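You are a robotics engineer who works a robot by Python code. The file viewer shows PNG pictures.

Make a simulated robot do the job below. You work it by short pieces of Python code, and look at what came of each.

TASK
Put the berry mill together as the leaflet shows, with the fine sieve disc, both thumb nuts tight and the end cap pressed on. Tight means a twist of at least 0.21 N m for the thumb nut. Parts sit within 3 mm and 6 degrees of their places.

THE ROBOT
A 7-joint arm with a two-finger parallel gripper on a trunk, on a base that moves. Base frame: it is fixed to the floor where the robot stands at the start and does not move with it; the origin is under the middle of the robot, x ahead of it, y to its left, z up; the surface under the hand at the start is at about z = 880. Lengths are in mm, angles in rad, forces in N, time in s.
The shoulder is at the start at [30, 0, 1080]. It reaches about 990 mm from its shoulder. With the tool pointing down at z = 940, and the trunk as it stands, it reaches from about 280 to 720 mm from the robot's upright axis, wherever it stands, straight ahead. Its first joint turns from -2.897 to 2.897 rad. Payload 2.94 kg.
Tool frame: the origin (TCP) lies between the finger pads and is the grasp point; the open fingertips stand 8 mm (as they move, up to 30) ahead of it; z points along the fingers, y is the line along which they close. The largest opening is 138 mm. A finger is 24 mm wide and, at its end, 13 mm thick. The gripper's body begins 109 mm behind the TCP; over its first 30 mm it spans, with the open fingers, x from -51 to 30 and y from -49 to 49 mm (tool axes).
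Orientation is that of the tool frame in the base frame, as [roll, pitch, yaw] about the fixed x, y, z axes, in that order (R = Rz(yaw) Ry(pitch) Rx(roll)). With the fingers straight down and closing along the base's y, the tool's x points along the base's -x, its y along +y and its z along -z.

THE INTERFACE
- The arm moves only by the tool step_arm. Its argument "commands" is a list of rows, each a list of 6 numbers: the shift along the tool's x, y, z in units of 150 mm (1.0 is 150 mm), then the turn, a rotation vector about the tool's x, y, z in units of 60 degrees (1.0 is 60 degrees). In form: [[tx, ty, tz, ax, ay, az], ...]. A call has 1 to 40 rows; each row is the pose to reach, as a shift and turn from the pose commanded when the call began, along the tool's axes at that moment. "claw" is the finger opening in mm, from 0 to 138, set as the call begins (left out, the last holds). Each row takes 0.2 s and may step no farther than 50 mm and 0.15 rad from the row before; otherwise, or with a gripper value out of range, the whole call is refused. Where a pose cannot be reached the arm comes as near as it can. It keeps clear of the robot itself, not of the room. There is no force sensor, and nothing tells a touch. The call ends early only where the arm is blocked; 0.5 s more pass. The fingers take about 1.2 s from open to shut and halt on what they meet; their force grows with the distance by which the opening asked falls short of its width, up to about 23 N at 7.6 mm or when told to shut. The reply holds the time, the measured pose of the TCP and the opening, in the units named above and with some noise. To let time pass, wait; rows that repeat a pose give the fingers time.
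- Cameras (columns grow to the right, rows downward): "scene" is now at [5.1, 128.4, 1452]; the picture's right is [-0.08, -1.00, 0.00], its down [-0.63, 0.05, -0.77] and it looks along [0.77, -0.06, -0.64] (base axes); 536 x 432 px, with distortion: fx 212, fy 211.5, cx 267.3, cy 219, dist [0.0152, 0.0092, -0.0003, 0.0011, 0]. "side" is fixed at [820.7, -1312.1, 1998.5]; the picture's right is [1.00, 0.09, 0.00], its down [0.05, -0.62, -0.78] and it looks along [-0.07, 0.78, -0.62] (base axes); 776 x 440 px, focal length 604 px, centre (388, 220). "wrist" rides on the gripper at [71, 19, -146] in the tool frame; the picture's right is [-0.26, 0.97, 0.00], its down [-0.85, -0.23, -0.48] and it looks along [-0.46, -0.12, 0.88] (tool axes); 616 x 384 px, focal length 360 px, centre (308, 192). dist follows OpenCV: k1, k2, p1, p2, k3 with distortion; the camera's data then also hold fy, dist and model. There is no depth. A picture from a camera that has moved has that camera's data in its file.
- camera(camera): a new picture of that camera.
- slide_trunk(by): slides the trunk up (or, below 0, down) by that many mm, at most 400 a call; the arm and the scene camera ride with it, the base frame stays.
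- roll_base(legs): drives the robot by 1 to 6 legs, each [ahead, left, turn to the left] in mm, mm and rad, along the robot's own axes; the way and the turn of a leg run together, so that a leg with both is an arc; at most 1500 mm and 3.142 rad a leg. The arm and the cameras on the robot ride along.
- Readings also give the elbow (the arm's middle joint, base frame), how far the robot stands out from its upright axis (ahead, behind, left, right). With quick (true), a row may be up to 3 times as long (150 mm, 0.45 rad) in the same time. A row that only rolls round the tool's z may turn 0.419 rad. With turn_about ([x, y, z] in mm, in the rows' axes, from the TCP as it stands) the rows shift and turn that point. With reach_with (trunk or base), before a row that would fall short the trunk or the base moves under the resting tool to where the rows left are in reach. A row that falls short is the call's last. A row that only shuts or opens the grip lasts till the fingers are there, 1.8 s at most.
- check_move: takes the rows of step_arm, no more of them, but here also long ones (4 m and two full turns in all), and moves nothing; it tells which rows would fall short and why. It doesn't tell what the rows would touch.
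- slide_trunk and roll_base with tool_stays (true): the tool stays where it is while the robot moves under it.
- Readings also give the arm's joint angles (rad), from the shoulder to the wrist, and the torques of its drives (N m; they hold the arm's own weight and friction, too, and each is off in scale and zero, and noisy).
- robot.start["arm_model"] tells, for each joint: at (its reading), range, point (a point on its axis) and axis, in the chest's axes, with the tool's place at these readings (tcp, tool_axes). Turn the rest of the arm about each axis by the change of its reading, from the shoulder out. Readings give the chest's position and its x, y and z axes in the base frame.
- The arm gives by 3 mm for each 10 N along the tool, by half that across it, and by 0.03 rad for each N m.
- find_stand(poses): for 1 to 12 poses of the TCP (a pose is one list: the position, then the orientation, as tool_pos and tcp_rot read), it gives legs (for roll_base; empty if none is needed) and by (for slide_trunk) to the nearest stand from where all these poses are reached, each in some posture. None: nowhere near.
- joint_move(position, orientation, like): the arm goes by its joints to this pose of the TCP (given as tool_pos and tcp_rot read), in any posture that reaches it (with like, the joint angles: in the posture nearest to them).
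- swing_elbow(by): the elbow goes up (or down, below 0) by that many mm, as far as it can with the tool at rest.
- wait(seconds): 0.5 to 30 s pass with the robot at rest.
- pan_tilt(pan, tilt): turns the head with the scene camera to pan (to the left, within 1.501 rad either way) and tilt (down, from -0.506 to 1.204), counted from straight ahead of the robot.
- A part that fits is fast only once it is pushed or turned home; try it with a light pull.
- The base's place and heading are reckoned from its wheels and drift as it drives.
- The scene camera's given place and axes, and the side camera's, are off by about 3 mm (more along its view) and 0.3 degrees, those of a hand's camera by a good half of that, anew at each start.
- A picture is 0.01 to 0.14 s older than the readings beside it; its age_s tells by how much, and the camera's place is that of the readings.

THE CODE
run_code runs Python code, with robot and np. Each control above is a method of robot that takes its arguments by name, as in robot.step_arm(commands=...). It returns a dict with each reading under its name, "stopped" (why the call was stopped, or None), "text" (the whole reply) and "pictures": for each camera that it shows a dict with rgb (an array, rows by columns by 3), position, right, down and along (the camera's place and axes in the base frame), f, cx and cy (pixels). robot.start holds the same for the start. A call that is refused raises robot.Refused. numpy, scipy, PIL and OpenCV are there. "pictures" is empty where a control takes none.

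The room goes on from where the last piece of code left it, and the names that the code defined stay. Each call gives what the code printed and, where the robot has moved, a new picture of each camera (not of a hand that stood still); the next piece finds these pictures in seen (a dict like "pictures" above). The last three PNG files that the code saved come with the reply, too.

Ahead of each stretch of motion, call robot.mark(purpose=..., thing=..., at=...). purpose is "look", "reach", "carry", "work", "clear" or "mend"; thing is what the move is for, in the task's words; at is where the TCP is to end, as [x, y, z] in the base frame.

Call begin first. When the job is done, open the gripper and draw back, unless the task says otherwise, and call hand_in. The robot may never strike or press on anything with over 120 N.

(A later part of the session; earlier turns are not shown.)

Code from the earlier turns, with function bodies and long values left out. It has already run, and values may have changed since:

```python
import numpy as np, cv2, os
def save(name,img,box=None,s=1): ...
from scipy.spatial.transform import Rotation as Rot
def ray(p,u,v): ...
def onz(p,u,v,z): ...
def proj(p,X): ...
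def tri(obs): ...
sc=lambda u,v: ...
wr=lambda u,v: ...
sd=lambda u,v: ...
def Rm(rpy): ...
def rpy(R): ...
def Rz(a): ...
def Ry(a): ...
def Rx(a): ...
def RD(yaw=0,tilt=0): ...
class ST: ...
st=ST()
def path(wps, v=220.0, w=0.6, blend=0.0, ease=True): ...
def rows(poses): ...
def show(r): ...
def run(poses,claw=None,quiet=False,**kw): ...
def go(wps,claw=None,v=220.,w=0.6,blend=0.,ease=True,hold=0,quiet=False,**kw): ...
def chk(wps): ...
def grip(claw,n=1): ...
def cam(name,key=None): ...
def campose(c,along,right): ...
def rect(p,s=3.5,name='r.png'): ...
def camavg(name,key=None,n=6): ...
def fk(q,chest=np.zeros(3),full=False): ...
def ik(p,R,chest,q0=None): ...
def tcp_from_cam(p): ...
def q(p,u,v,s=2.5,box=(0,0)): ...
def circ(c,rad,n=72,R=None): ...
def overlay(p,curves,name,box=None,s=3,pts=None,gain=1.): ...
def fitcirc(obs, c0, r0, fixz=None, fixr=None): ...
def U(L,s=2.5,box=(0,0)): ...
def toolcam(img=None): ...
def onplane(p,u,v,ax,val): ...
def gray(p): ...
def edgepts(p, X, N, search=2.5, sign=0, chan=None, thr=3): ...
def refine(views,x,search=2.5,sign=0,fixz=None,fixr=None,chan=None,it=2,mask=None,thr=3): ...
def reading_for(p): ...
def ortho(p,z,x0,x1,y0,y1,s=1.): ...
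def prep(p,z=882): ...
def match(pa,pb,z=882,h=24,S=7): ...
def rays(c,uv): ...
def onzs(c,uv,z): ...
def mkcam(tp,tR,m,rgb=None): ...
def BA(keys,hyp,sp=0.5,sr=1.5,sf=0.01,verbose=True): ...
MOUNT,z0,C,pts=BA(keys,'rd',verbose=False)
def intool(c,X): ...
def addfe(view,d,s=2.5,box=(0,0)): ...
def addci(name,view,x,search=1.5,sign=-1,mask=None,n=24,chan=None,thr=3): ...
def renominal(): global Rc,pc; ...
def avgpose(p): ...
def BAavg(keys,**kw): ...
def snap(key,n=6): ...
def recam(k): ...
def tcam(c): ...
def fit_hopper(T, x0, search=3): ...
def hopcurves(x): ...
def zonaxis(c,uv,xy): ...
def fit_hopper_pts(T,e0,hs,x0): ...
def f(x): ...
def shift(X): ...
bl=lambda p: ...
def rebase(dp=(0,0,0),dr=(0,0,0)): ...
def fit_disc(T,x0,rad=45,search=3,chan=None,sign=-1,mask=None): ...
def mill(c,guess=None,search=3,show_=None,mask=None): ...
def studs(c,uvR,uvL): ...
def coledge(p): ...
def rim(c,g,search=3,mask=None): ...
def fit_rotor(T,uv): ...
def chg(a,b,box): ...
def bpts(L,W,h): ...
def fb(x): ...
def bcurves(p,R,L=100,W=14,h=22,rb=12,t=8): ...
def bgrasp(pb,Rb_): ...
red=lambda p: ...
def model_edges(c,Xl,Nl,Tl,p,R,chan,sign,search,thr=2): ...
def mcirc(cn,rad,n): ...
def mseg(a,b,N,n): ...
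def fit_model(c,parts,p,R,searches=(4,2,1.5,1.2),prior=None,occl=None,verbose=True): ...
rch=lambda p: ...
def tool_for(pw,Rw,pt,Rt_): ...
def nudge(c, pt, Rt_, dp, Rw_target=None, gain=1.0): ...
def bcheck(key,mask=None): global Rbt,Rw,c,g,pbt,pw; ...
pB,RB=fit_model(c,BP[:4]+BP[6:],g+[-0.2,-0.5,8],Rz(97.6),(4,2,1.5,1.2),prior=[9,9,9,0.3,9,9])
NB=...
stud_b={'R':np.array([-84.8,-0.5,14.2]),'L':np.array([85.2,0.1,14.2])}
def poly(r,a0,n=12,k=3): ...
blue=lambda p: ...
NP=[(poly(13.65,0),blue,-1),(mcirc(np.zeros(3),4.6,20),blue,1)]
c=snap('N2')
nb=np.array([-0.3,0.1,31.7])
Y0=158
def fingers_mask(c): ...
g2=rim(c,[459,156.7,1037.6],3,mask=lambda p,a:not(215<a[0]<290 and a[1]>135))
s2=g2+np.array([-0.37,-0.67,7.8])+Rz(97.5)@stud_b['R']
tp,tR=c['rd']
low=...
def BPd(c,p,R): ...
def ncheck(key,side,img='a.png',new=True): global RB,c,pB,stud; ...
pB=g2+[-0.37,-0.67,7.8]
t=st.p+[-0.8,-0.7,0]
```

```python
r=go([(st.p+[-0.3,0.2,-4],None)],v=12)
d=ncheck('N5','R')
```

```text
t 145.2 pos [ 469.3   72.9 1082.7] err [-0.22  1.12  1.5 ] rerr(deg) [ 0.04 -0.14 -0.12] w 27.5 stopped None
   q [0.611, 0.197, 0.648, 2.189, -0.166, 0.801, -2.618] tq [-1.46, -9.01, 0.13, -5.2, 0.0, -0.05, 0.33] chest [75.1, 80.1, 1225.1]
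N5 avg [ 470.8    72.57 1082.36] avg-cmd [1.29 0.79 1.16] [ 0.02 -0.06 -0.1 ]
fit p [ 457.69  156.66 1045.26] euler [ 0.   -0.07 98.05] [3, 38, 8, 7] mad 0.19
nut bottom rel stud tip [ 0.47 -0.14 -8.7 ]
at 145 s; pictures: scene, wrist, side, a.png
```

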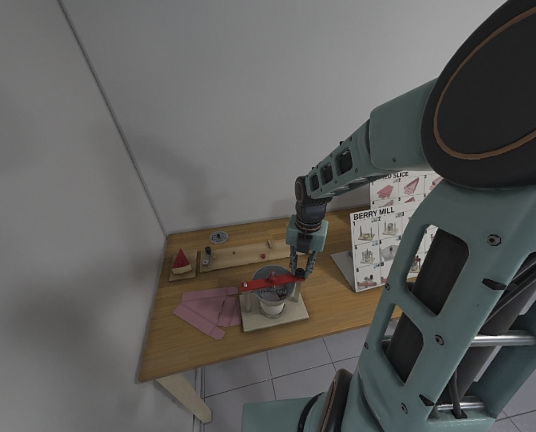

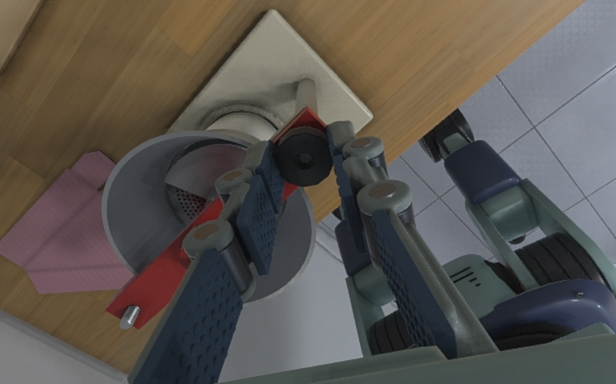

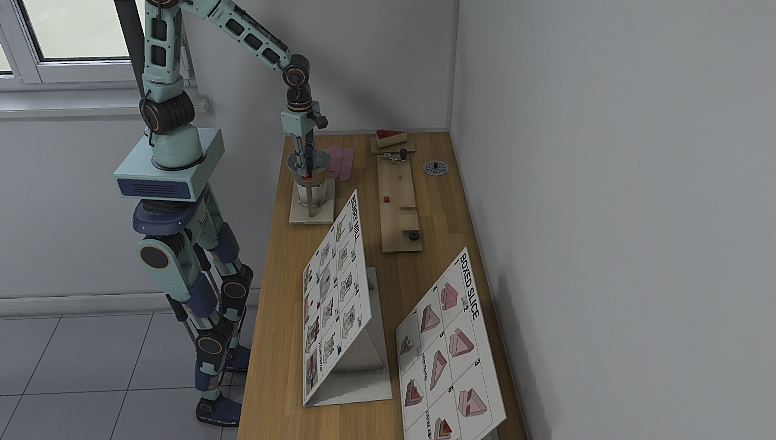

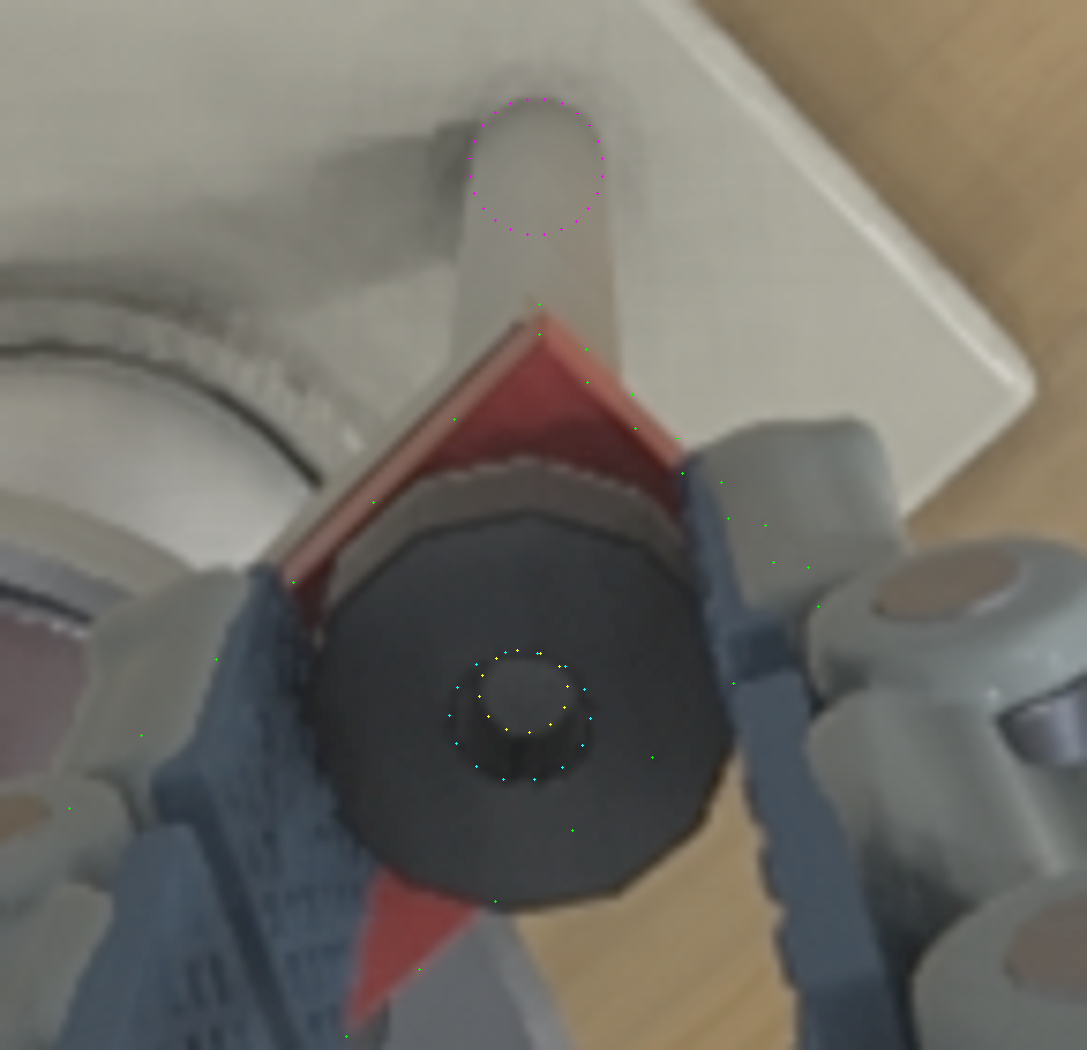

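```python
r=go([(st.p+[-0.2,0,-2.5],None)],v=12)
d=ncheck('N6','R')
```

```text
t 146.0 pos [ 468.9   71.2 1081. ] err [-0.42 -0.58  2.3 ] rerr(deg) [-0.07 -0.09 -0.12] w 27.3 stopped None
   q [0.609, 0.201, 0.646, 2.19, -0.169, 0.796, -2.616] tq [-1.43, -7.41, -0.47, -3.92, 0.02, -0.29, 0.34] chest [74.7, 80.2, 1225.2]
N6 avg [ 469.85   72.28 1080.98] avg-cmd [0.53 0.5  2.28] [-0.04 -0.01 -0.1 ]
fit p [ 457.06  156.5  1045.3 ] euler [ 0.01 -0.04 98.05] [3, 38, 8, 7] mad 0.21
nut bottom rel stud tip [  0.11  -0.32 -10.15]
at 146 s; pictures: scene, wrist, side, a.png
```

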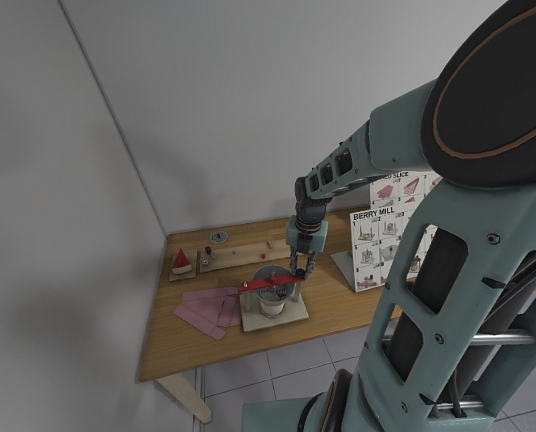

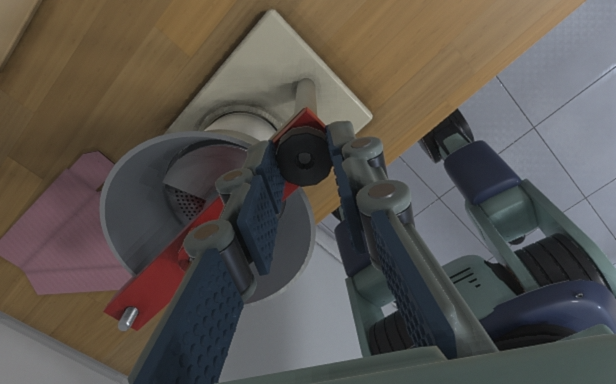

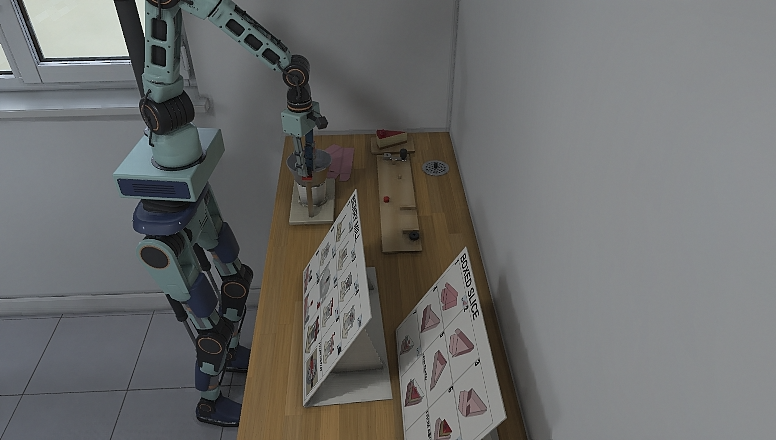

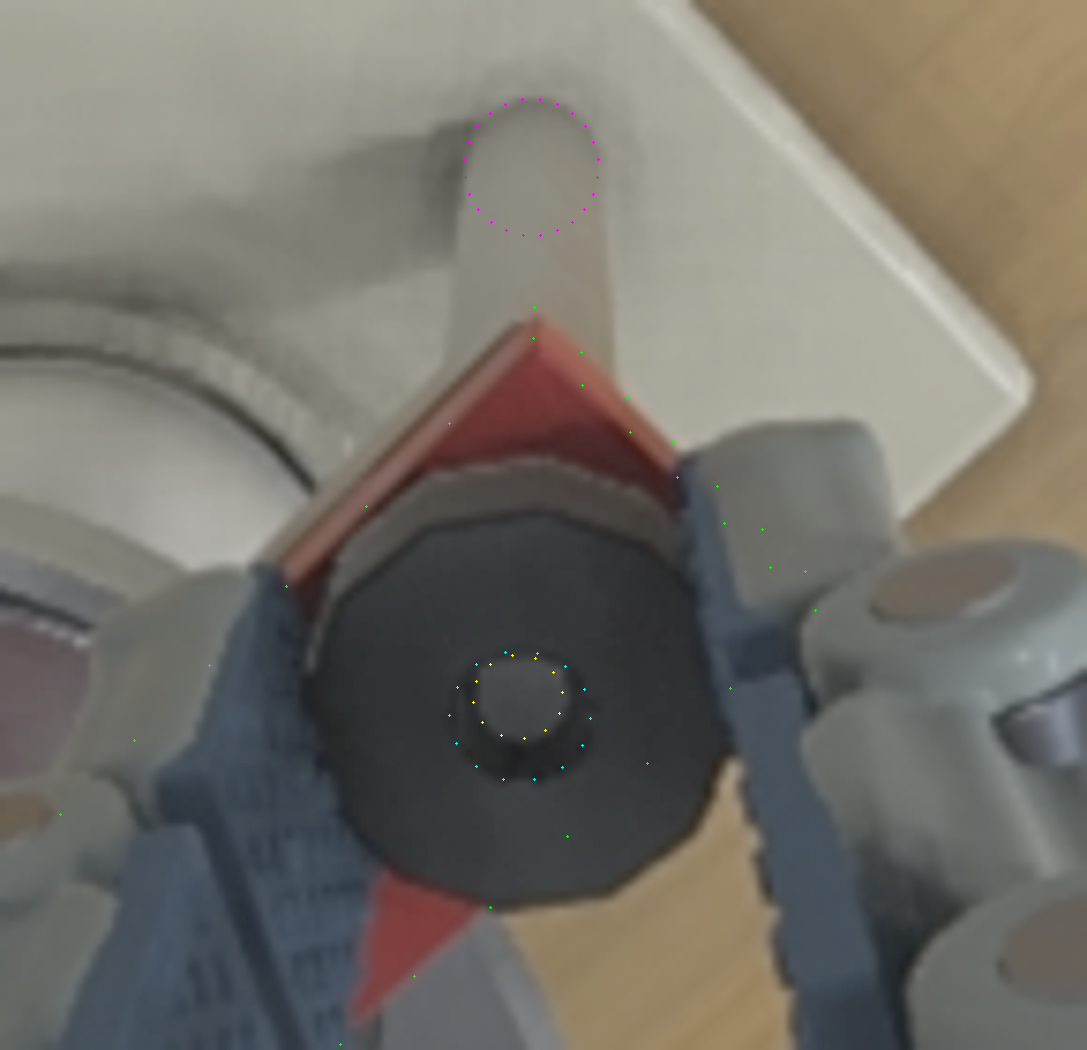

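```python
robot.mark(purpose='work',thing='thumb nut',at=list(map(float,st.p)))
st.yaw=Y0
def turn(deg,step=0.24,claw=None,quiet=True):
    n=max(1,int(np.ceil(abs(np.radians(deg))/step)))
    ps=[(st.p.copy(),st.R@Rz(deg*(i+1)/n)) for i in range(n)]
    r=run(ps,claw,quiet=True); st.yaw-=deg
    R=Rm(r['tcp_rot']); e=np.degrees(Rot.from_matrix(R@st.R.T).as_rotvec())
    print('yaw',round(st.yaw,1),'t',r['t'],'err',np.array(r['tool_pos'])-st.p,'rerr',e,'w',r['width'],'tq',r['joint torques'],'q1,3,7',[r['joint angles'][i] for i in (0,2,6)])
    return r
r=turn(90); d=ncheck('N7','R','a.png')
if abs(r['joint torques'][6]-0.3)<0.12:
    r=turn(90); d=ncheck('N8','R','b.png')
```

```text
yaw 68 t 147.8 err [-0.22 -0.48  2.  ] rerr [-0.12  0.01  0.33] w 27.3 tq [-1.46, -9.07, -0.88, -3.89, 0.17, -0.27, 0.32] q1,3,7 [0.389, 0.407, -1.115]
N7 avg [ 469.16   71.35 1080.18] avg-cmd [-0.15 -0.43  1.48] [-0.04 -0.02  0.3 ]
fit p [ 458.47  156.74 1043.44] euler [ 0.   -0.76 97.43] [35, 6, 5, 12] mad 0.1
nut bottom rel stud tip [-0.76 -0.9  -8.03]
yaw -22 t 149.6 err [-0.02  0.22 -0.1 ] rerr [-0.19  0.08  0.02] w 27.3 tq [-0.62, -9.83, -1.27, -4.28, 0.2, -0.11, 0.33] q1,3,7 [0.194, 0.195, 0.41]
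N8 avg [ 469.3    71.99 1079.34] avg-cmd [-0.01  0.21  0.64] [-0.17  0.01 -0.01]
fit p [ 459.    156.81 1042.3 ] euler [-0.    0.   97.34] [21, 20, 0, 0] mad 0.1
nut bottom rel stud tip [-0.71 -0.89 -8.87]
at 150 s; pictures: scene, wrist, side, a.png, b.png
```

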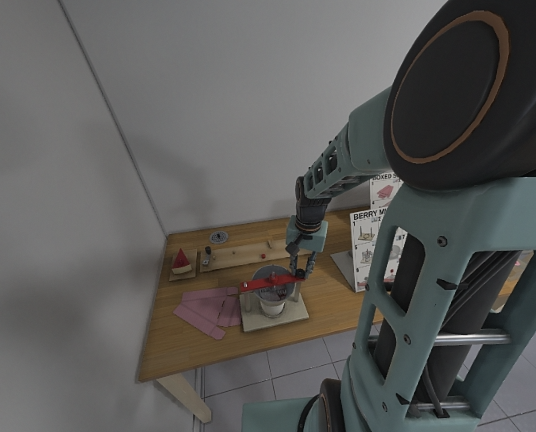

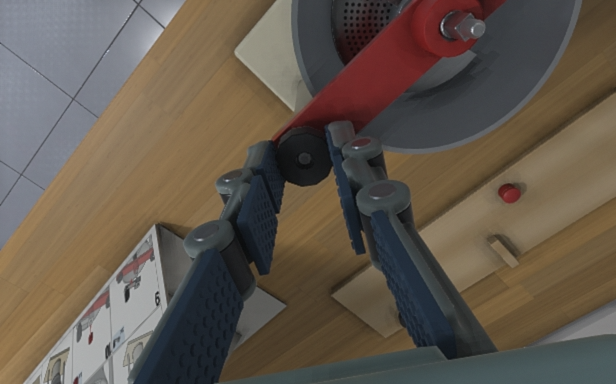

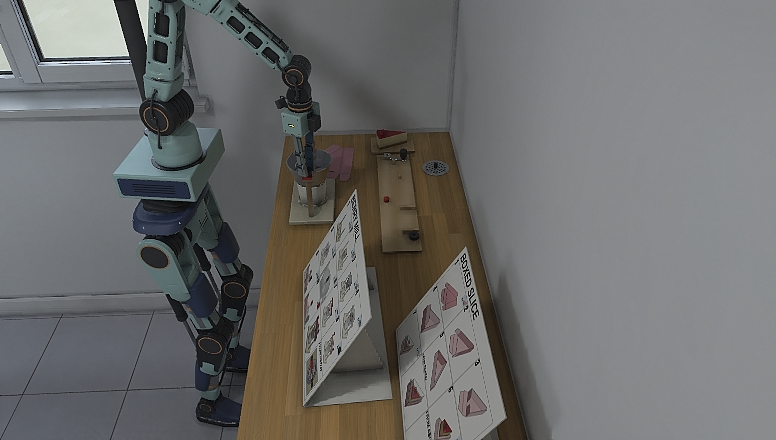

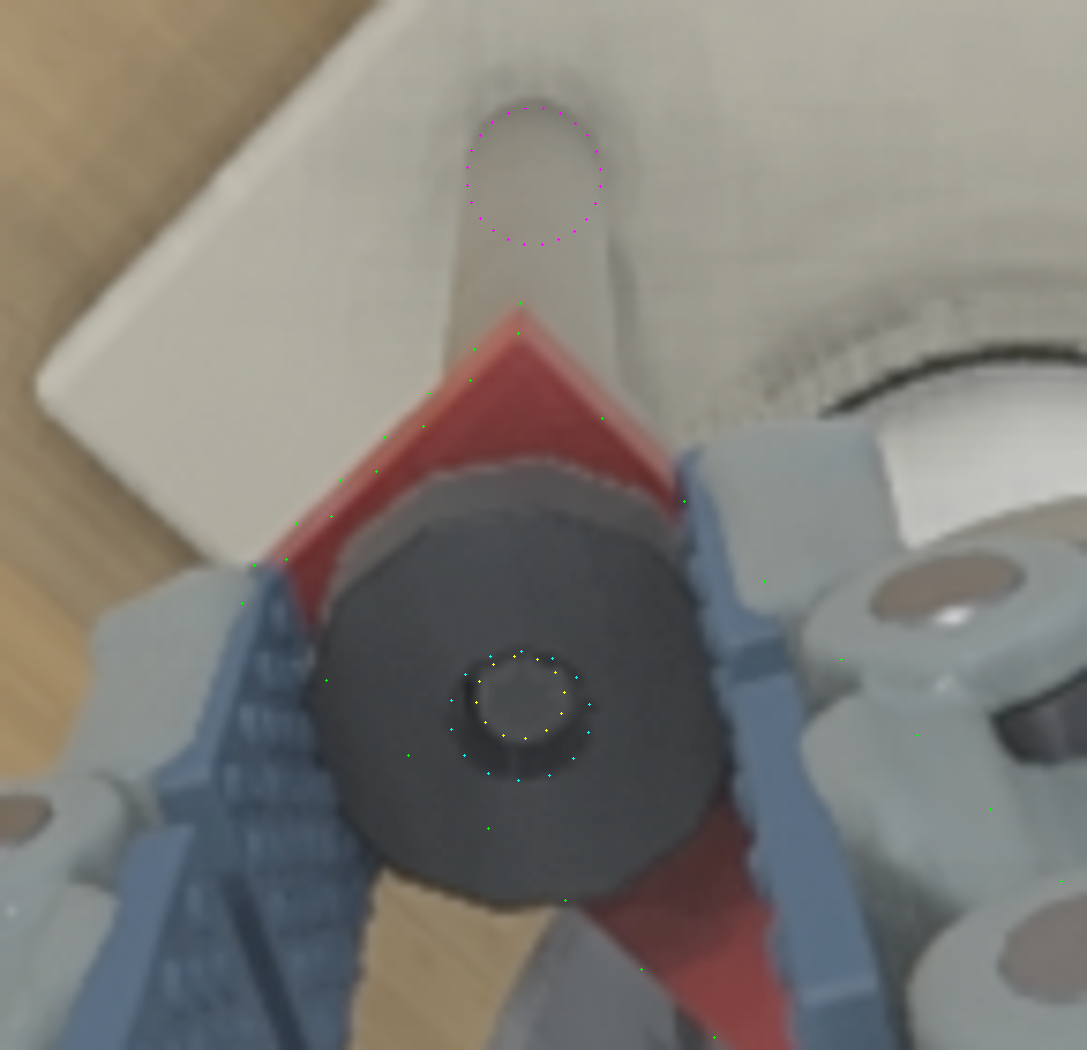

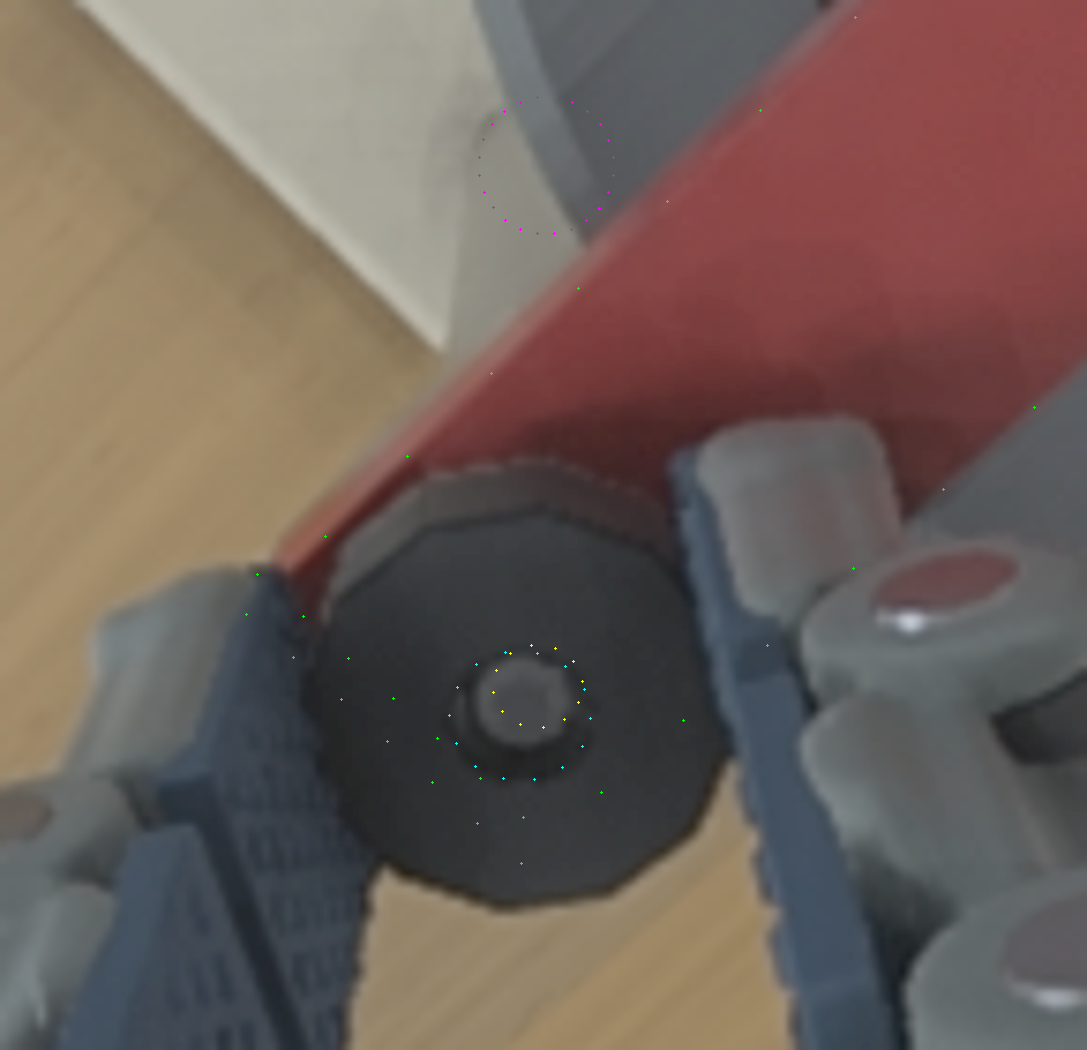

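```python
def boreview(keys_,name='a.png'):
    save(name,np.hstack([overlay(C[k],[],None,(282,132,328,184),8,gain=2.0) for k in keys_]))
r=run([(st.p+[0,0,-0.8],st.R@Rz(7))],quiet=True); st.yaw-=7
r=turn(63)
if abs(r['joint torques'][6]-0.31)<0.1: r=turn(62)
c=snap('N9'); boreview(['N6','N7','N8','N9']); print(r["joints allow a turn about the tool's z of"])
```

```text
yaw -92 t 151.5 err [-0.02  0.12  0.5 ] rerr [0.06 0.03 0.12] w 27.3 tq [-1.14, -9.69, -1.48, -5.14, 0.15, -0.4, 0.32] q1,3,7 [0.049, 0.037, 1.59]
yaw -154 t 153.0 err [-0.12  0.12  0.2 ] rerr [ 0.19  0.09 -0.27] w 27.3 tq [-1.42, -9.83, -1.41, -4.21, 0.28, -0.13, 0.34] q1,3,7 [-0.077, -0.098, 2.648]
N9 avg [ 469.55   72.19 1078.73] avg-cmd [0.23 0.41 0.83] [ 0.14  0.12 -0.23]
[0.349, -6.283]
at 153 s; pictures: scene, wrist, side, a.png
```

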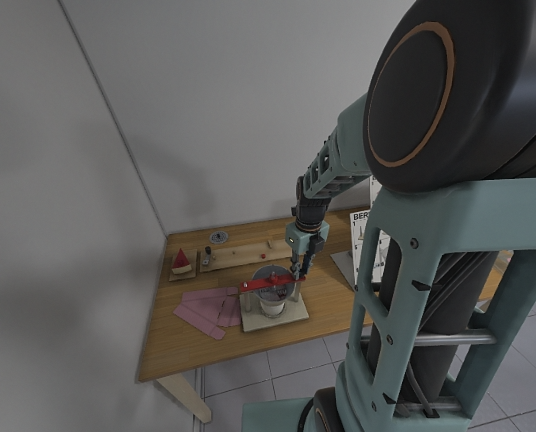

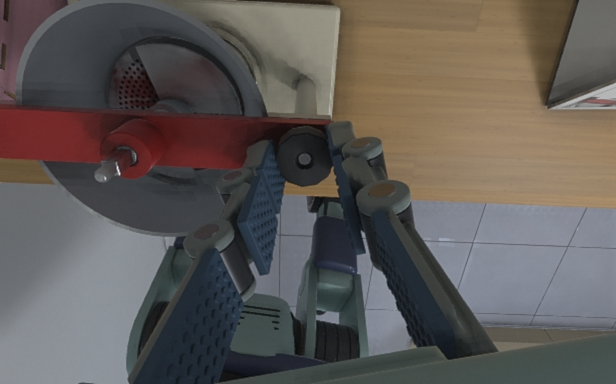

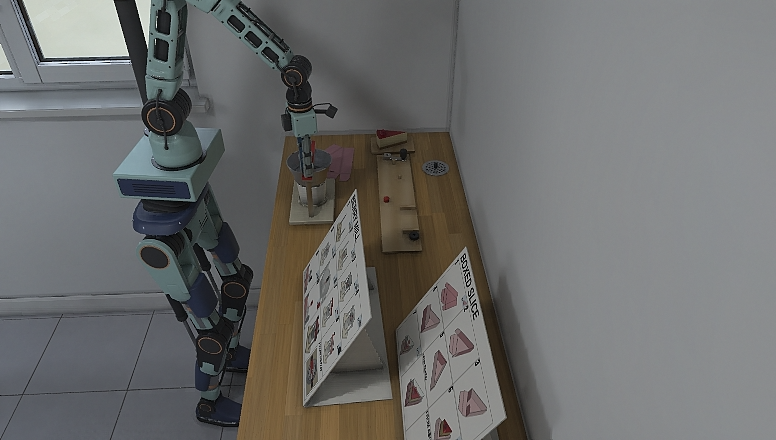

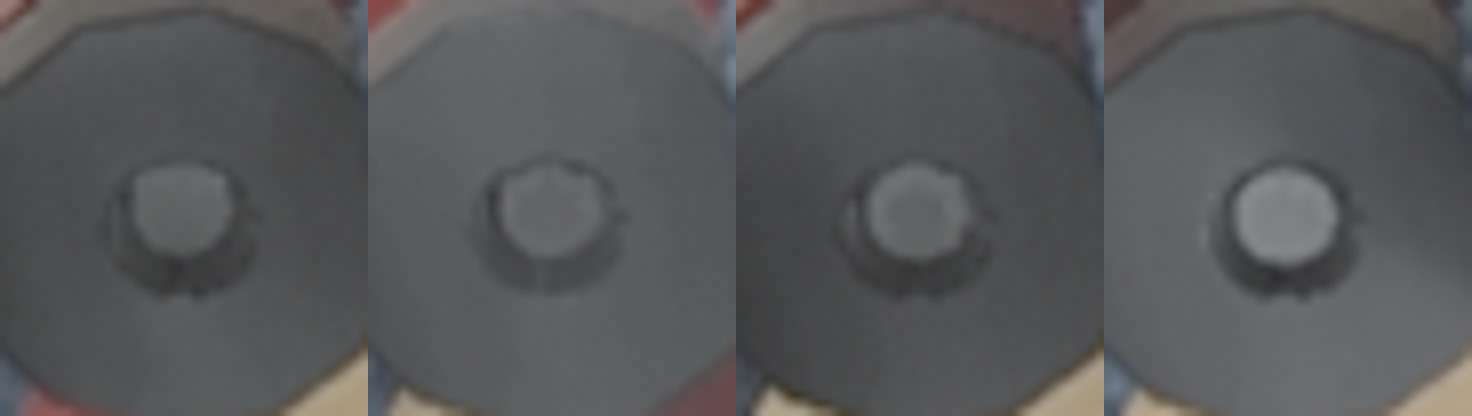

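```python
import inspect
def rewind(deg=300,claw=38,step=0.41):
    n=int(np.ceil(np.radians(deg)/step))
    ps=[(st.p.copy(),st.R.copy())]+[(st.p.copy(),st.R@Rz(-deg*(i+1)/n)) for i in range(n)]
    r=run(ps,claw,quiet=True); st.yaw+=deg
    print('rewound yaw',st.yaw,'err',np.array(r['tool_pos'])-st.p,'w',r['width'],'tq',r['joint torques'],'q7',r['joint angles'][6])
    return r
robot.mark(purpose='work',thing='thumb nut (right stud): screw tight',at=[469.3,71.8,1077.9])
rewind(300)
c=snap('N10')
```

```text
rewound yaw 146 err [-0.12 -0.38 -0.5 ] w 38.5 tq [-1.1, -9.91, 0.07, -4.5, -0.04, -0.09, 0.28] q7 -2.405
N10 avg [ 470.1    71.89 1078.21] avg-cmd [0.79 0.11 0.31] [-0.14  0.18  0.2 ]
at 156 s; pictures: scene, wrist, side
```

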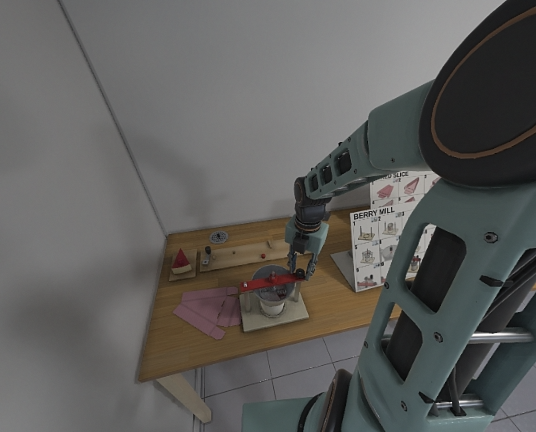

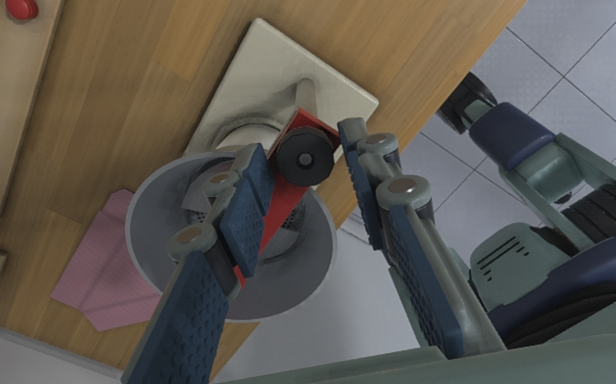

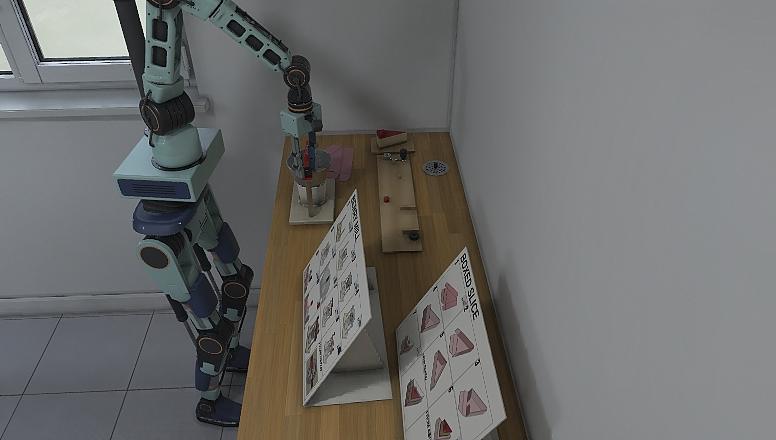

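```python
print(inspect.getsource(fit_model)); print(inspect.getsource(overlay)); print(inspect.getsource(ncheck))
print(NP if len(str(NP))<600 else type(NP), NB)
from PIL import Image
im=C['N10']['rgb']
a=np.clip((im[95:215,245:365].astype(float)/255)**0.55*255*1.2,0,255).astype(np.uint8)
Image.fromarray(a).resize((960,960),Image.BICUBIC).save('z.png')
```

```text
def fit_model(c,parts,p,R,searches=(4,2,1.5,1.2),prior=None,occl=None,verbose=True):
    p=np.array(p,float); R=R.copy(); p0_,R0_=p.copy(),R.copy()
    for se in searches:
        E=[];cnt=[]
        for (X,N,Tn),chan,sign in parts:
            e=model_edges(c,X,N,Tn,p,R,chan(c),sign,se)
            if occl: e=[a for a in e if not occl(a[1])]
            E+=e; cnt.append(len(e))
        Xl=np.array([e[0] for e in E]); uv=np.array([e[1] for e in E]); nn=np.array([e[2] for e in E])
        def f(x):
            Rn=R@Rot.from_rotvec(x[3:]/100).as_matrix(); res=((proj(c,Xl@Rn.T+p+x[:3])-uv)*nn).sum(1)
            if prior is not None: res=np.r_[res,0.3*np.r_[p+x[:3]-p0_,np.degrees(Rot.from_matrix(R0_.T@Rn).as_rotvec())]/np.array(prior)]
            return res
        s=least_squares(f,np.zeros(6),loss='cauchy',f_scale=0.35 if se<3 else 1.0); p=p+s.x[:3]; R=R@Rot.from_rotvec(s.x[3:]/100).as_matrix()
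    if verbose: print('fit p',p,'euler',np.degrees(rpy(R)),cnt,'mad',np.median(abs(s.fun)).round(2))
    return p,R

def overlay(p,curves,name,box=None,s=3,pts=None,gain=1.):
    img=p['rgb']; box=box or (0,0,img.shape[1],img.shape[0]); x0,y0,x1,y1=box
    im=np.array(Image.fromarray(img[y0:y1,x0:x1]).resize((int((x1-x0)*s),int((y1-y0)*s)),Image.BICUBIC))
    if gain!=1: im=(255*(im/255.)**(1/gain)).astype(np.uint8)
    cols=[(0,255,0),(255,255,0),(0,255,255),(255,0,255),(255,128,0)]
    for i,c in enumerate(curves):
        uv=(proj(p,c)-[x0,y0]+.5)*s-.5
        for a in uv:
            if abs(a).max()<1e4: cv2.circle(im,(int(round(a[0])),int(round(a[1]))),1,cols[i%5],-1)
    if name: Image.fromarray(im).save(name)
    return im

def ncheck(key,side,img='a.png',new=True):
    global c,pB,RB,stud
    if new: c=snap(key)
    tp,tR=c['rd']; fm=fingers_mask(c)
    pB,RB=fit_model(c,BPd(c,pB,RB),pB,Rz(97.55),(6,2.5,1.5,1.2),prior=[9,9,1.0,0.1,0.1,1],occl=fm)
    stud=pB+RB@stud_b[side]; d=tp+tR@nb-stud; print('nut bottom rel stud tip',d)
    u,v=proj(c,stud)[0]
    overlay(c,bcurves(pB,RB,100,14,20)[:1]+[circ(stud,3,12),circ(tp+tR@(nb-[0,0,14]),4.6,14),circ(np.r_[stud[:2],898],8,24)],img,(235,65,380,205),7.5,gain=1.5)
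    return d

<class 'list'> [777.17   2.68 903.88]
at 156 s; pictures: z.png
```

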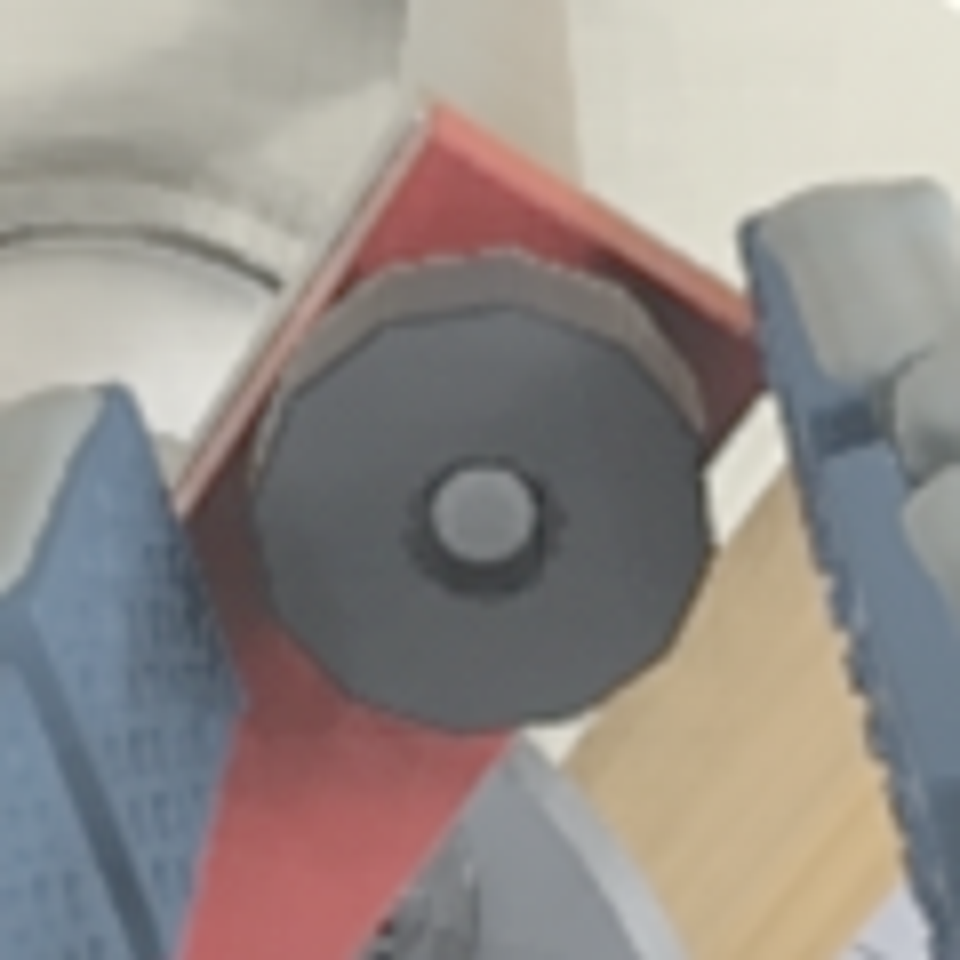

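```python
def screw(total,seg=30,z0=0.31,lim=0.10):
    done=0
    while done<total-1e-6:
        d=min(seg,total-done); r=turn(d,step=0.27); done+=d
        if abs(r['joint torques'][6]-z0)>lim: print('torque rise'); break
    return done
r=grip(0)
print(screw(300))
c=snap('N11')
```

```text
t 157.2 pos [ 468.7   71.2 1077.3] err [-0.62 -0.58 -0.6 ] rerr(deg) [-0.25  0.31  0.31] w 28.7 stopped None
   q [0.595, 0.206, 0.637, 2.189, -0.175, 0.799, -2.405] tq [-1.79, -9.61, 0.57, -5.26, 0.35, -0.36, 0.34] chest [73.5, 79.2, 1224.3]
yaw 116 t 158.0 err [-0.52 -0.38 -0.7 ] rerr [-0.19  0.13  0.11] w 28.7 tq [-0.61, -9.37, -0.17, -4.09, 0.24, -0.23, 0.35] q1,3,7 [0.518, 0.552, -1.902]
yaw 86 t 158.8 err [-0.22 -0.48 -0.8 ] rerr [-0.04  0.21 -0.02] w 28.7 tq [-0.02, -10.2, -1.52, -4.67, -0.34, 0.12, 0.3] q1,3,7 [0.449, 0.471, -1.405]
yaw 56 t 159.6 err [-0.02 -0.58 -0.9 ] rerr [ 0.03 -0.06  0.18] w 28.7 tq [-0.87, -10.82, -0.86, -4.65, -0.11, -0.06, 0.32] q1,3,7 [0.38, 0.396, -0.908]
yaw 26 t 160.5 err [ 0.18 -0.78 -1.  ] rerr [0.16 0.01 0.1 ] w 28.7 tq [-0.77, -10.96, -0.67, -5.52, 0.08, 0.07, 0.34] q1,3,7 [0.314, 0.323, -0.405]
yaw -4 t 161.4 err [ 0.38 -0.08  0.1 ] rerr [ 0.15 -0.01  0.24] w 28.7 tq [-1.04, -10.85, -0.99, -4.92, 0.19, -0.15, 0.34] q1,3,7 [0.251, 0.253, 0.098]
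yaw -34 t 162.2 err [ 0.28 -0.38  0.  ] rerr [ 0.19 -0.19  0.05] w 28.7 tq [-1.34, -11.08, -0.96, -4.85, 0.17, -0.14, 0.31] q1,3,7 [0.188, 0.185, 0.607]
yaw -64 t 162.9 err [ 0.08 -0.48 -0.2 ] rerr [-0.06 -0.26  0.08] w 28.7 tq [-2.28, -11.31, -0.14, -5.91, 0.57, -0.01, 0.34] q1,3,7 [0.126, 0.119, 1.119]
yaw -94 t 163.8 err [-0.12 -0.48 -0.2 ] rerr [-0.29 -0.01 -0.23] w 28.7 tq [-2.35, -12.12, -0.34, -5.7, 0.66, -0.11, 0.32] q1,3,7 [0.061, 0.052, 1.641]
yaw -124 t 164.5 err [-0.22  0.72 -1.1 ] rerr [-0.35  0.2   0.09] w 28.7 tq [-2.12, -11.81, -0.72, -6.52, 0.71, -0.42, 0.31] q1,3,7 [-0.002, -0.012, 2.15]
yaw -154 t 165.2 err [-0.32  0.82 -1.2 ] rerr [-0.21  0.35 -0.1 ] w 28.7 tq [-1.93, -11.45, -0.71, -5.84, 0.75, -0.56, 0.31] q1,3,7 [-0.059, -0.079, 2.653]
300
N11 avg [ 469.61   73.43 1076.89] avg-cmd [ 0.3   1.65 -1.01] [-0.13  0.32 -0.07]
at 165 s; pictures: scene, wrist, side
```

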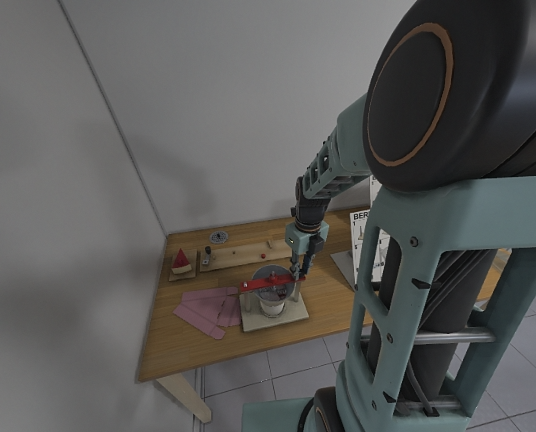

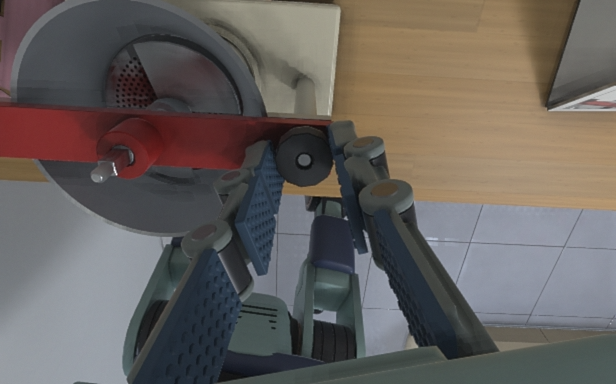

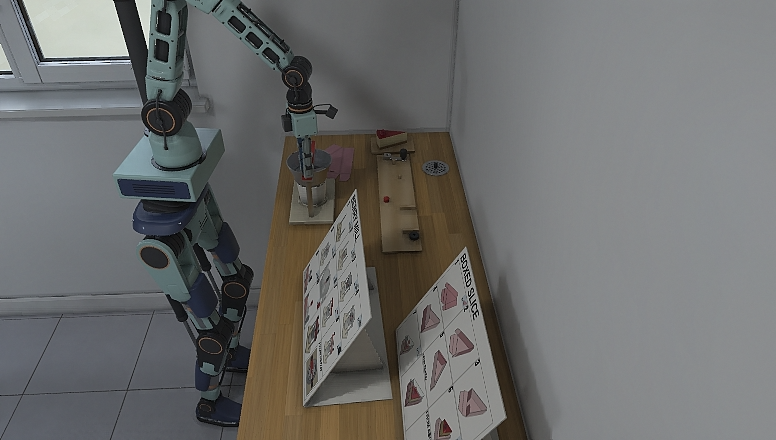

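```python
print(list(C.keys())[-14:])
def zoom(keys,box=(265,110,345,195),s=6,name='z.png',g=0.55):
    ims=[]
    for k in keys:
        im=C[k]['rgb']; a=np.clip((im[box[1]:box[3],box[0]:box[2]].astype(float)/255)**g*255*1.15,0,255).astype(np.uint8)
        ims.append(np.array(Image.fromarray(a).resize(((box[2]-box[0])*s,(box[3]-box[1])*s),Image.BICUBIC)))
    Image.fromarray(np.hstack(ims)).save(name)
ks=[k for k in C if k.startswith('N')]
print(ks)
zoom(ks[-3:])
for k in ks[-5:]:
    c=C[k]; print(k,c['rd'][0])
```

```text
['H7', 'H8', 'N0', 'N1', 'N2', 'N3', 'N4', 'N5', 'N6', 'N7', 'N8', 'N9', 'N10', 'N11']
['N0', 'N1', 'N2', 'N3', 'N4', 'N5', 'N6', 'N7', 'N8', 'N9', 'N10', 'N11']
N7 [ 469.16   71.35 1080.18]
N8 [ 469.3    71.99 1079.34]
N9 [ 469.55   72.19 1078.73]
N10 [ 470.1    71.89 1078.21]
N11 [ 469.61   73.43 1076.89]
at 165 s; pictures: z.png
```

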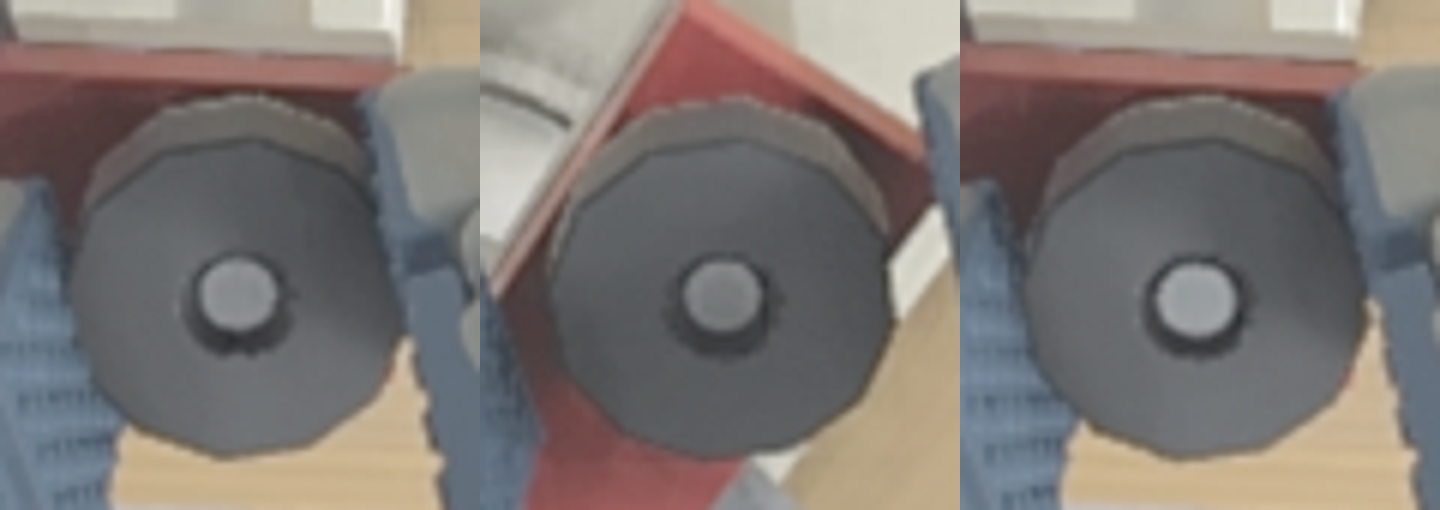

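```python
for k in ['N9','N10','N11']:
    t=tcam(C[k])
    for a0 in (0,10,20):
        try:
            p_,R_=fit_model(t,NP,[-0.3,0.1,18],Rx(180)@Rz(a0) if 'Rx' in globals() else np.diag([1,-1,-1])@Rz(a0),(3,2,1.5,1.2),prior=[9,9,1,.2,.2,30])
        except Exception as e: print(k,e)
```

```text
fit p [-0.89  0.12 18.52] euler [179.98   0.02   5.44] [16, 8] mad 0.12
fit p [-0.73  0.28 18.17] euler [-180.      0.02  -11.41] [16, 7] mad 0.25
fit p [-0.88  0.16 18.54] euler [179.99   0.   -24.56] [15, 7] mad 0.1
fit p [-0.74  0.39 17.3 ] euler [-179.89   -0.03    6.49] [27, 0] mad 0.21
fit p [-0.73  0.38 17.36] euler [-179.94   -0.    -14.88] [24, 0] mad 0.22
fit p [-0.8   0.37 17.43] euler [-179.89    0.02  -23.48] [27, 0] mad 0.17
fit p [-0.67 -0.04 17.77] euler [179.98  -0.02   5.3 ] [19, 12] mad 0.1
fit p [-0.78 -0.11 17.96] euler [179.99  -0.01  -3.94] [20, 12] mad 0.11
fit p [-0.7  -0.04 17.86] euler [180.    -0.03 -24.72] [19, 11] mad 0.1
at 165 s; pictures: none, as the robot has not moved
```

```python
for p,R,r in st.log[-36:]:
    print(r['t'],p.round(1),np.round(np.array(r['tool_pos'])-p,1),r['width'],r['joint torques'][6],r['joint angles'][6])
print([ (x[0][0].shape, np.linalg.norm(x[0][0][:,:2],axis=1).max(), x[0][0][:,2].mean(), x[0][0][0]) for x in NP])
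```

```text
118.9 [675.1 254.6 962. ] [-0.   0.4  0.3] 43.7 0.28 0.38
120.0 [692.6 257.8 935.7] [ 0.4 -0.  -0.7] 43.7 0.33 0.375
120.8 [692.6 257.8 935.7] [ 0.2 -0.  -0.8] 24.1 0.31 0.377
122.1 [682.6 256.5 963.7] [ 1.3  0.1 -0.4] 24.1 0.29 0.374
125.0 [ 463.5  157.1 1136.8] [ 0.4 -0.7 -0.3] 24.1 0.33 0.079
127.0 [ 463.5  157.9 1103.8] [-0.6  1.1  0.9] 24.1 0.33 0.105
128.0 [ 464.  157. 1106.] [ 1.   0.3 -0.5] 24.1 0.31 0.099
129.5 [ 463.9  157.1 1094. ] [-0.3 -1.  -0.7] 24.1 0.29 0.103
131.0 [ 464.   157.2 1078.2] [0.2 0.2 0.4] 24.1 0.26 0.105
131.5 [ 464.   157.2 1078.2] [0.1 0.  0.4] 46.0 0.3 0.103
133.0 [ 482.  145. 1142.] [-0.5  0.9 -0.8] 46.3 0.33 -0.005
135.7 [737.3  -1.8 950. ] [-0.1  2.2 -1.3] 38.5 0.3 -0.55
137.0 [737.8  -2.2 922.3] [ 1.   0.8 -0.3] 38.5 0.26 -0.494
137.5 [737.8  -2.2 922.3] [-0.2  1.7  0. ] 27.5 0.28 -0.494
138.8 [737.8  -2.2 950.3] [0.4 1.5 0.2] 27.5 0.28 -0.496
143.0 [ 470.6   72.3 1095.2] [-0.7  2.3 -0.5] 27.5 0.32 -2.642
144.3 [ 469.8   71.6 1085.2] [-0.4  0.7 -0.7] 27.5 0.3 -2.627
145.2 [ 469.5   71.8 1081.2] [-0.2  1.1  1.5] 27.5 0.33 -2.618
146.0 [ 469.3   71.8 1078.7] [-0.4 -0.6  2.3] 27.3 0.34 -2.616
147.8 [ 469.3   71.8 1078.7] [-0.2 -0.5  2. ] 27.3 0.32 -1.115
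149.6 [ 469.3   71.8 1078.7] [-0.   0.2 -0.1] 27.3 0.33 0.41
150.2 [ 469.3   71.8 1077.9] [-0.   0.2  0.7] 27.3 0.34 0.527
151.5 [ 469.3   71.8 1077.9] [-0.   0.1  0.5] 27.3 0.32 1.59
153.0 [ 469.3   71.8 1077.9] [-0.1  0.1  0.2] 27.3 0.34 2.648
156.4 [ 469.3   71.8 1077.9] [-0.1 -0.4 -0.5] 38.5 0.28 -2.405
157.2 [ 469.3   71.8 1077.9] [-0.6 -0.6 -0.6] 28.7 0.34 -2.405
158.0 [ 469.3   71.8 1077.9] [-0.5 -0.4 -0.7] 28.7 0.35 -1.902
158.8 [ 469.3   71.8 1077.9] [-0.2 -0.5 -0.8] 28.7 0.3 -1.405
159.6 [ 469.3   71.8 1077.9] [-0.  -0.6 -0.9] 28.7 0.32 -0.908
160.5 [ 469.3   71.8 1077.9] [ 0.2 -0.8 -1. ] 28.7 0.34 -0.405
161.4 [ 469.3   71.8 1077.9] [ 0.4 -0.1  0.1] 28.7 0.34 0.098
162.2 [ 469.3   71.8 1077.9] [ 0.3 -0.4  0. ] 28.7 0.31 0.607
162.9 [ 469.3   71.8 1077.9] [ 0.1 -0.5 -0.2] 28.7 0.34 1.119
163.8 [ 469.3   71.8 1077.9] [-0.1 -0.5 -0.2] 28.7 0.32 1.641
164.5 [ 469.3   71.8 1077.9] [-0.2  0.7 -1.1] 28.7 0.31 2.15
165.2 [ 469.3   71.8 1077.9] [-0.3  0.8 -1.2] 28.7 0.31 2.653
[((36, 3), np.float64(13.826152754833863), np.float64(0.0), array([13.65, -2.2 ,  0.  ])), ((20, 3), np.float64(4.6), np.float64(0.0), array([4.6, 0. , 0. ]))]
at 165 s; pictures: none, as the robot has not moved
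```

```python
robot.mark(purpose='work',thing='thumb nut (right stud): screw tight',at=[469.3,71.8,1077.9])
rewind(295)
r=grip(0)
print(screw(300,seg=25))
c=snap('N12')
zoom(['N9','N11','N12'])
```

```text
rewound yaw 141 err [ 0.58  1.12 -0.3 ] w 37.8 tq [-0.18, -10.22, -0.18, -4.53, 0.15, -0.07, 0.29] q7 -2.339
t 169.4 pos [ 469.5   72.5 1077.6] err [ 0.18  0.72 -0.3 ] rerr(deg) [-0.09  0.22  0.33] w 28.7 stopped None
   q [0.55, 0.199, 0.585, 2.189, -0.155, 0.796, -2.339] tq [-0.82, -9.94, 0.22, -4.91, 0.45, -0.28, 0.27] chest [73.6, 79.3, 1224.7]
yaw 116 t 170.4 err [ 0.28  0.72 -0.4 ] rerr [-0.06  0.13 -0.11] w 28.7 tq [-1.78, -9.87, 0.47, -4.77, 0.83, -0.2, 0.27] q1,3,7 [0.485, 0.515, -1.913]
yaw 91 t 171.1 err [ 0.28  0.72 -0.5 ] rerr [-0.06  0.15  0.08] w 28.7 tq [-1.74, -9.46, -0.44, -4.46, 0.24, -0.12, 0.32] q1,3,7 [0.429, 0.45, -1.501]
yaw 66 t 172.0 err [ 0.28  0.72 -0.5 ] rerr [-0.04  0.05 -0.02] w 28.7 tq [-1.02, -9.9, -0.88, -5.0, 0.11, 0.03, 0.32] q1,3,7 [0.374, 0.387, -1.082]
yaw 41 t 172.7 err [ 0.28  0.62 -0.6 ] rerr [0.08 0.22 0.11] w 28.7 tq [-1.28, -10.96, -0.8, -4.66, 0.08, -0.13, 0.32] q1,3,7 [0.319, 0.328, -0.665]
yaw 16 t 173.4 err [ 0.38  0.62 -0.7 ] rerr [0.2  0.06 0.25] w 28.7 tq [-0.53, -10.58, -0.85, -4.93, 0.26, -0.01, 0.35] q1,3,7 [0.265, 0.271, -0.244]
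yaw -9 t 174.2 err [ 0.48 -0.38 -1.3 ] rerr [-0.08  0.07  0.03] w 28.7 tq [-0.63, -10.62, -0.55, -4.92, 0.36, -0.07, 0.26] q1,3,7 [0.209, 0.211, 0.187]
yaw -34 t 175.0 err [ 0.48 -0.48 -1.3 ] rerr [ 0.16  0.17 -0.07] w 28.7 tq [-2.08, -11.22, -0.17, -4.65, 0.72, -0.24, 0.33] q1,3,7 [0.159, 0.155, 0.609]
yaw -59 t 175.7 err [ 0.38 -0.58 -1.4 ] rerr [0.21 0.09 0.18] w 28.7 tq [-1.11, -10.44, -1.06, -5.09, 0.12, 0.05, 0.26] q1,3,7 [0.11, 0.099, 1.023]
yaw -84 t 176.6 err [ 0.28 -0.58 -1.5 ] rerr [ 0.13 -0.14 -0.14] w 28.7 tq [-2.1, -11.1, -0.35, -4.74, 0.63, -0.21, 0.3] q1,3,7 [0.058, 0.045, 1.454]
yaw -109 t 177.5 err [ 0.18 -0.48 -1.6 ] rerr [-0.21 -0.08  0.05] w 28.7 tq [-2.34, -10.88, -0.4, -4.98, 0.65, -0.08, 0.34] q1,3,7 [0.003, -0.009, 1.883]
yaw -134 t 178.2 err [ 0.18 -0.38 -1.7 ] rerr [-0.14 -0.07  0.12] w 28.7 tq [-1.28, -11.28, -1.26, -4.71, 0.09, -0.21, 0.32] q1,3,7 [-0.047, -0.063, 2.307]
yaw -159 t 179.0 err [ 0.18 -0.38 -1.7 ] rerr [-0.03 -0.01  0.2 ] w 28.7 tq [-0.46, -12.48, -1.52, -6.02, 0.15, -0.58, 0.28] q1,3,7 [-0.012, -0.028, 2.747]
300
N12 avg [ 470.75   72.85 1076.62] avg-cmd [ 1.44  1.07 -1.28] [-0.07  0.01  0.18]
at 179 s; pictures: scene, wrist, side, z.png
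```

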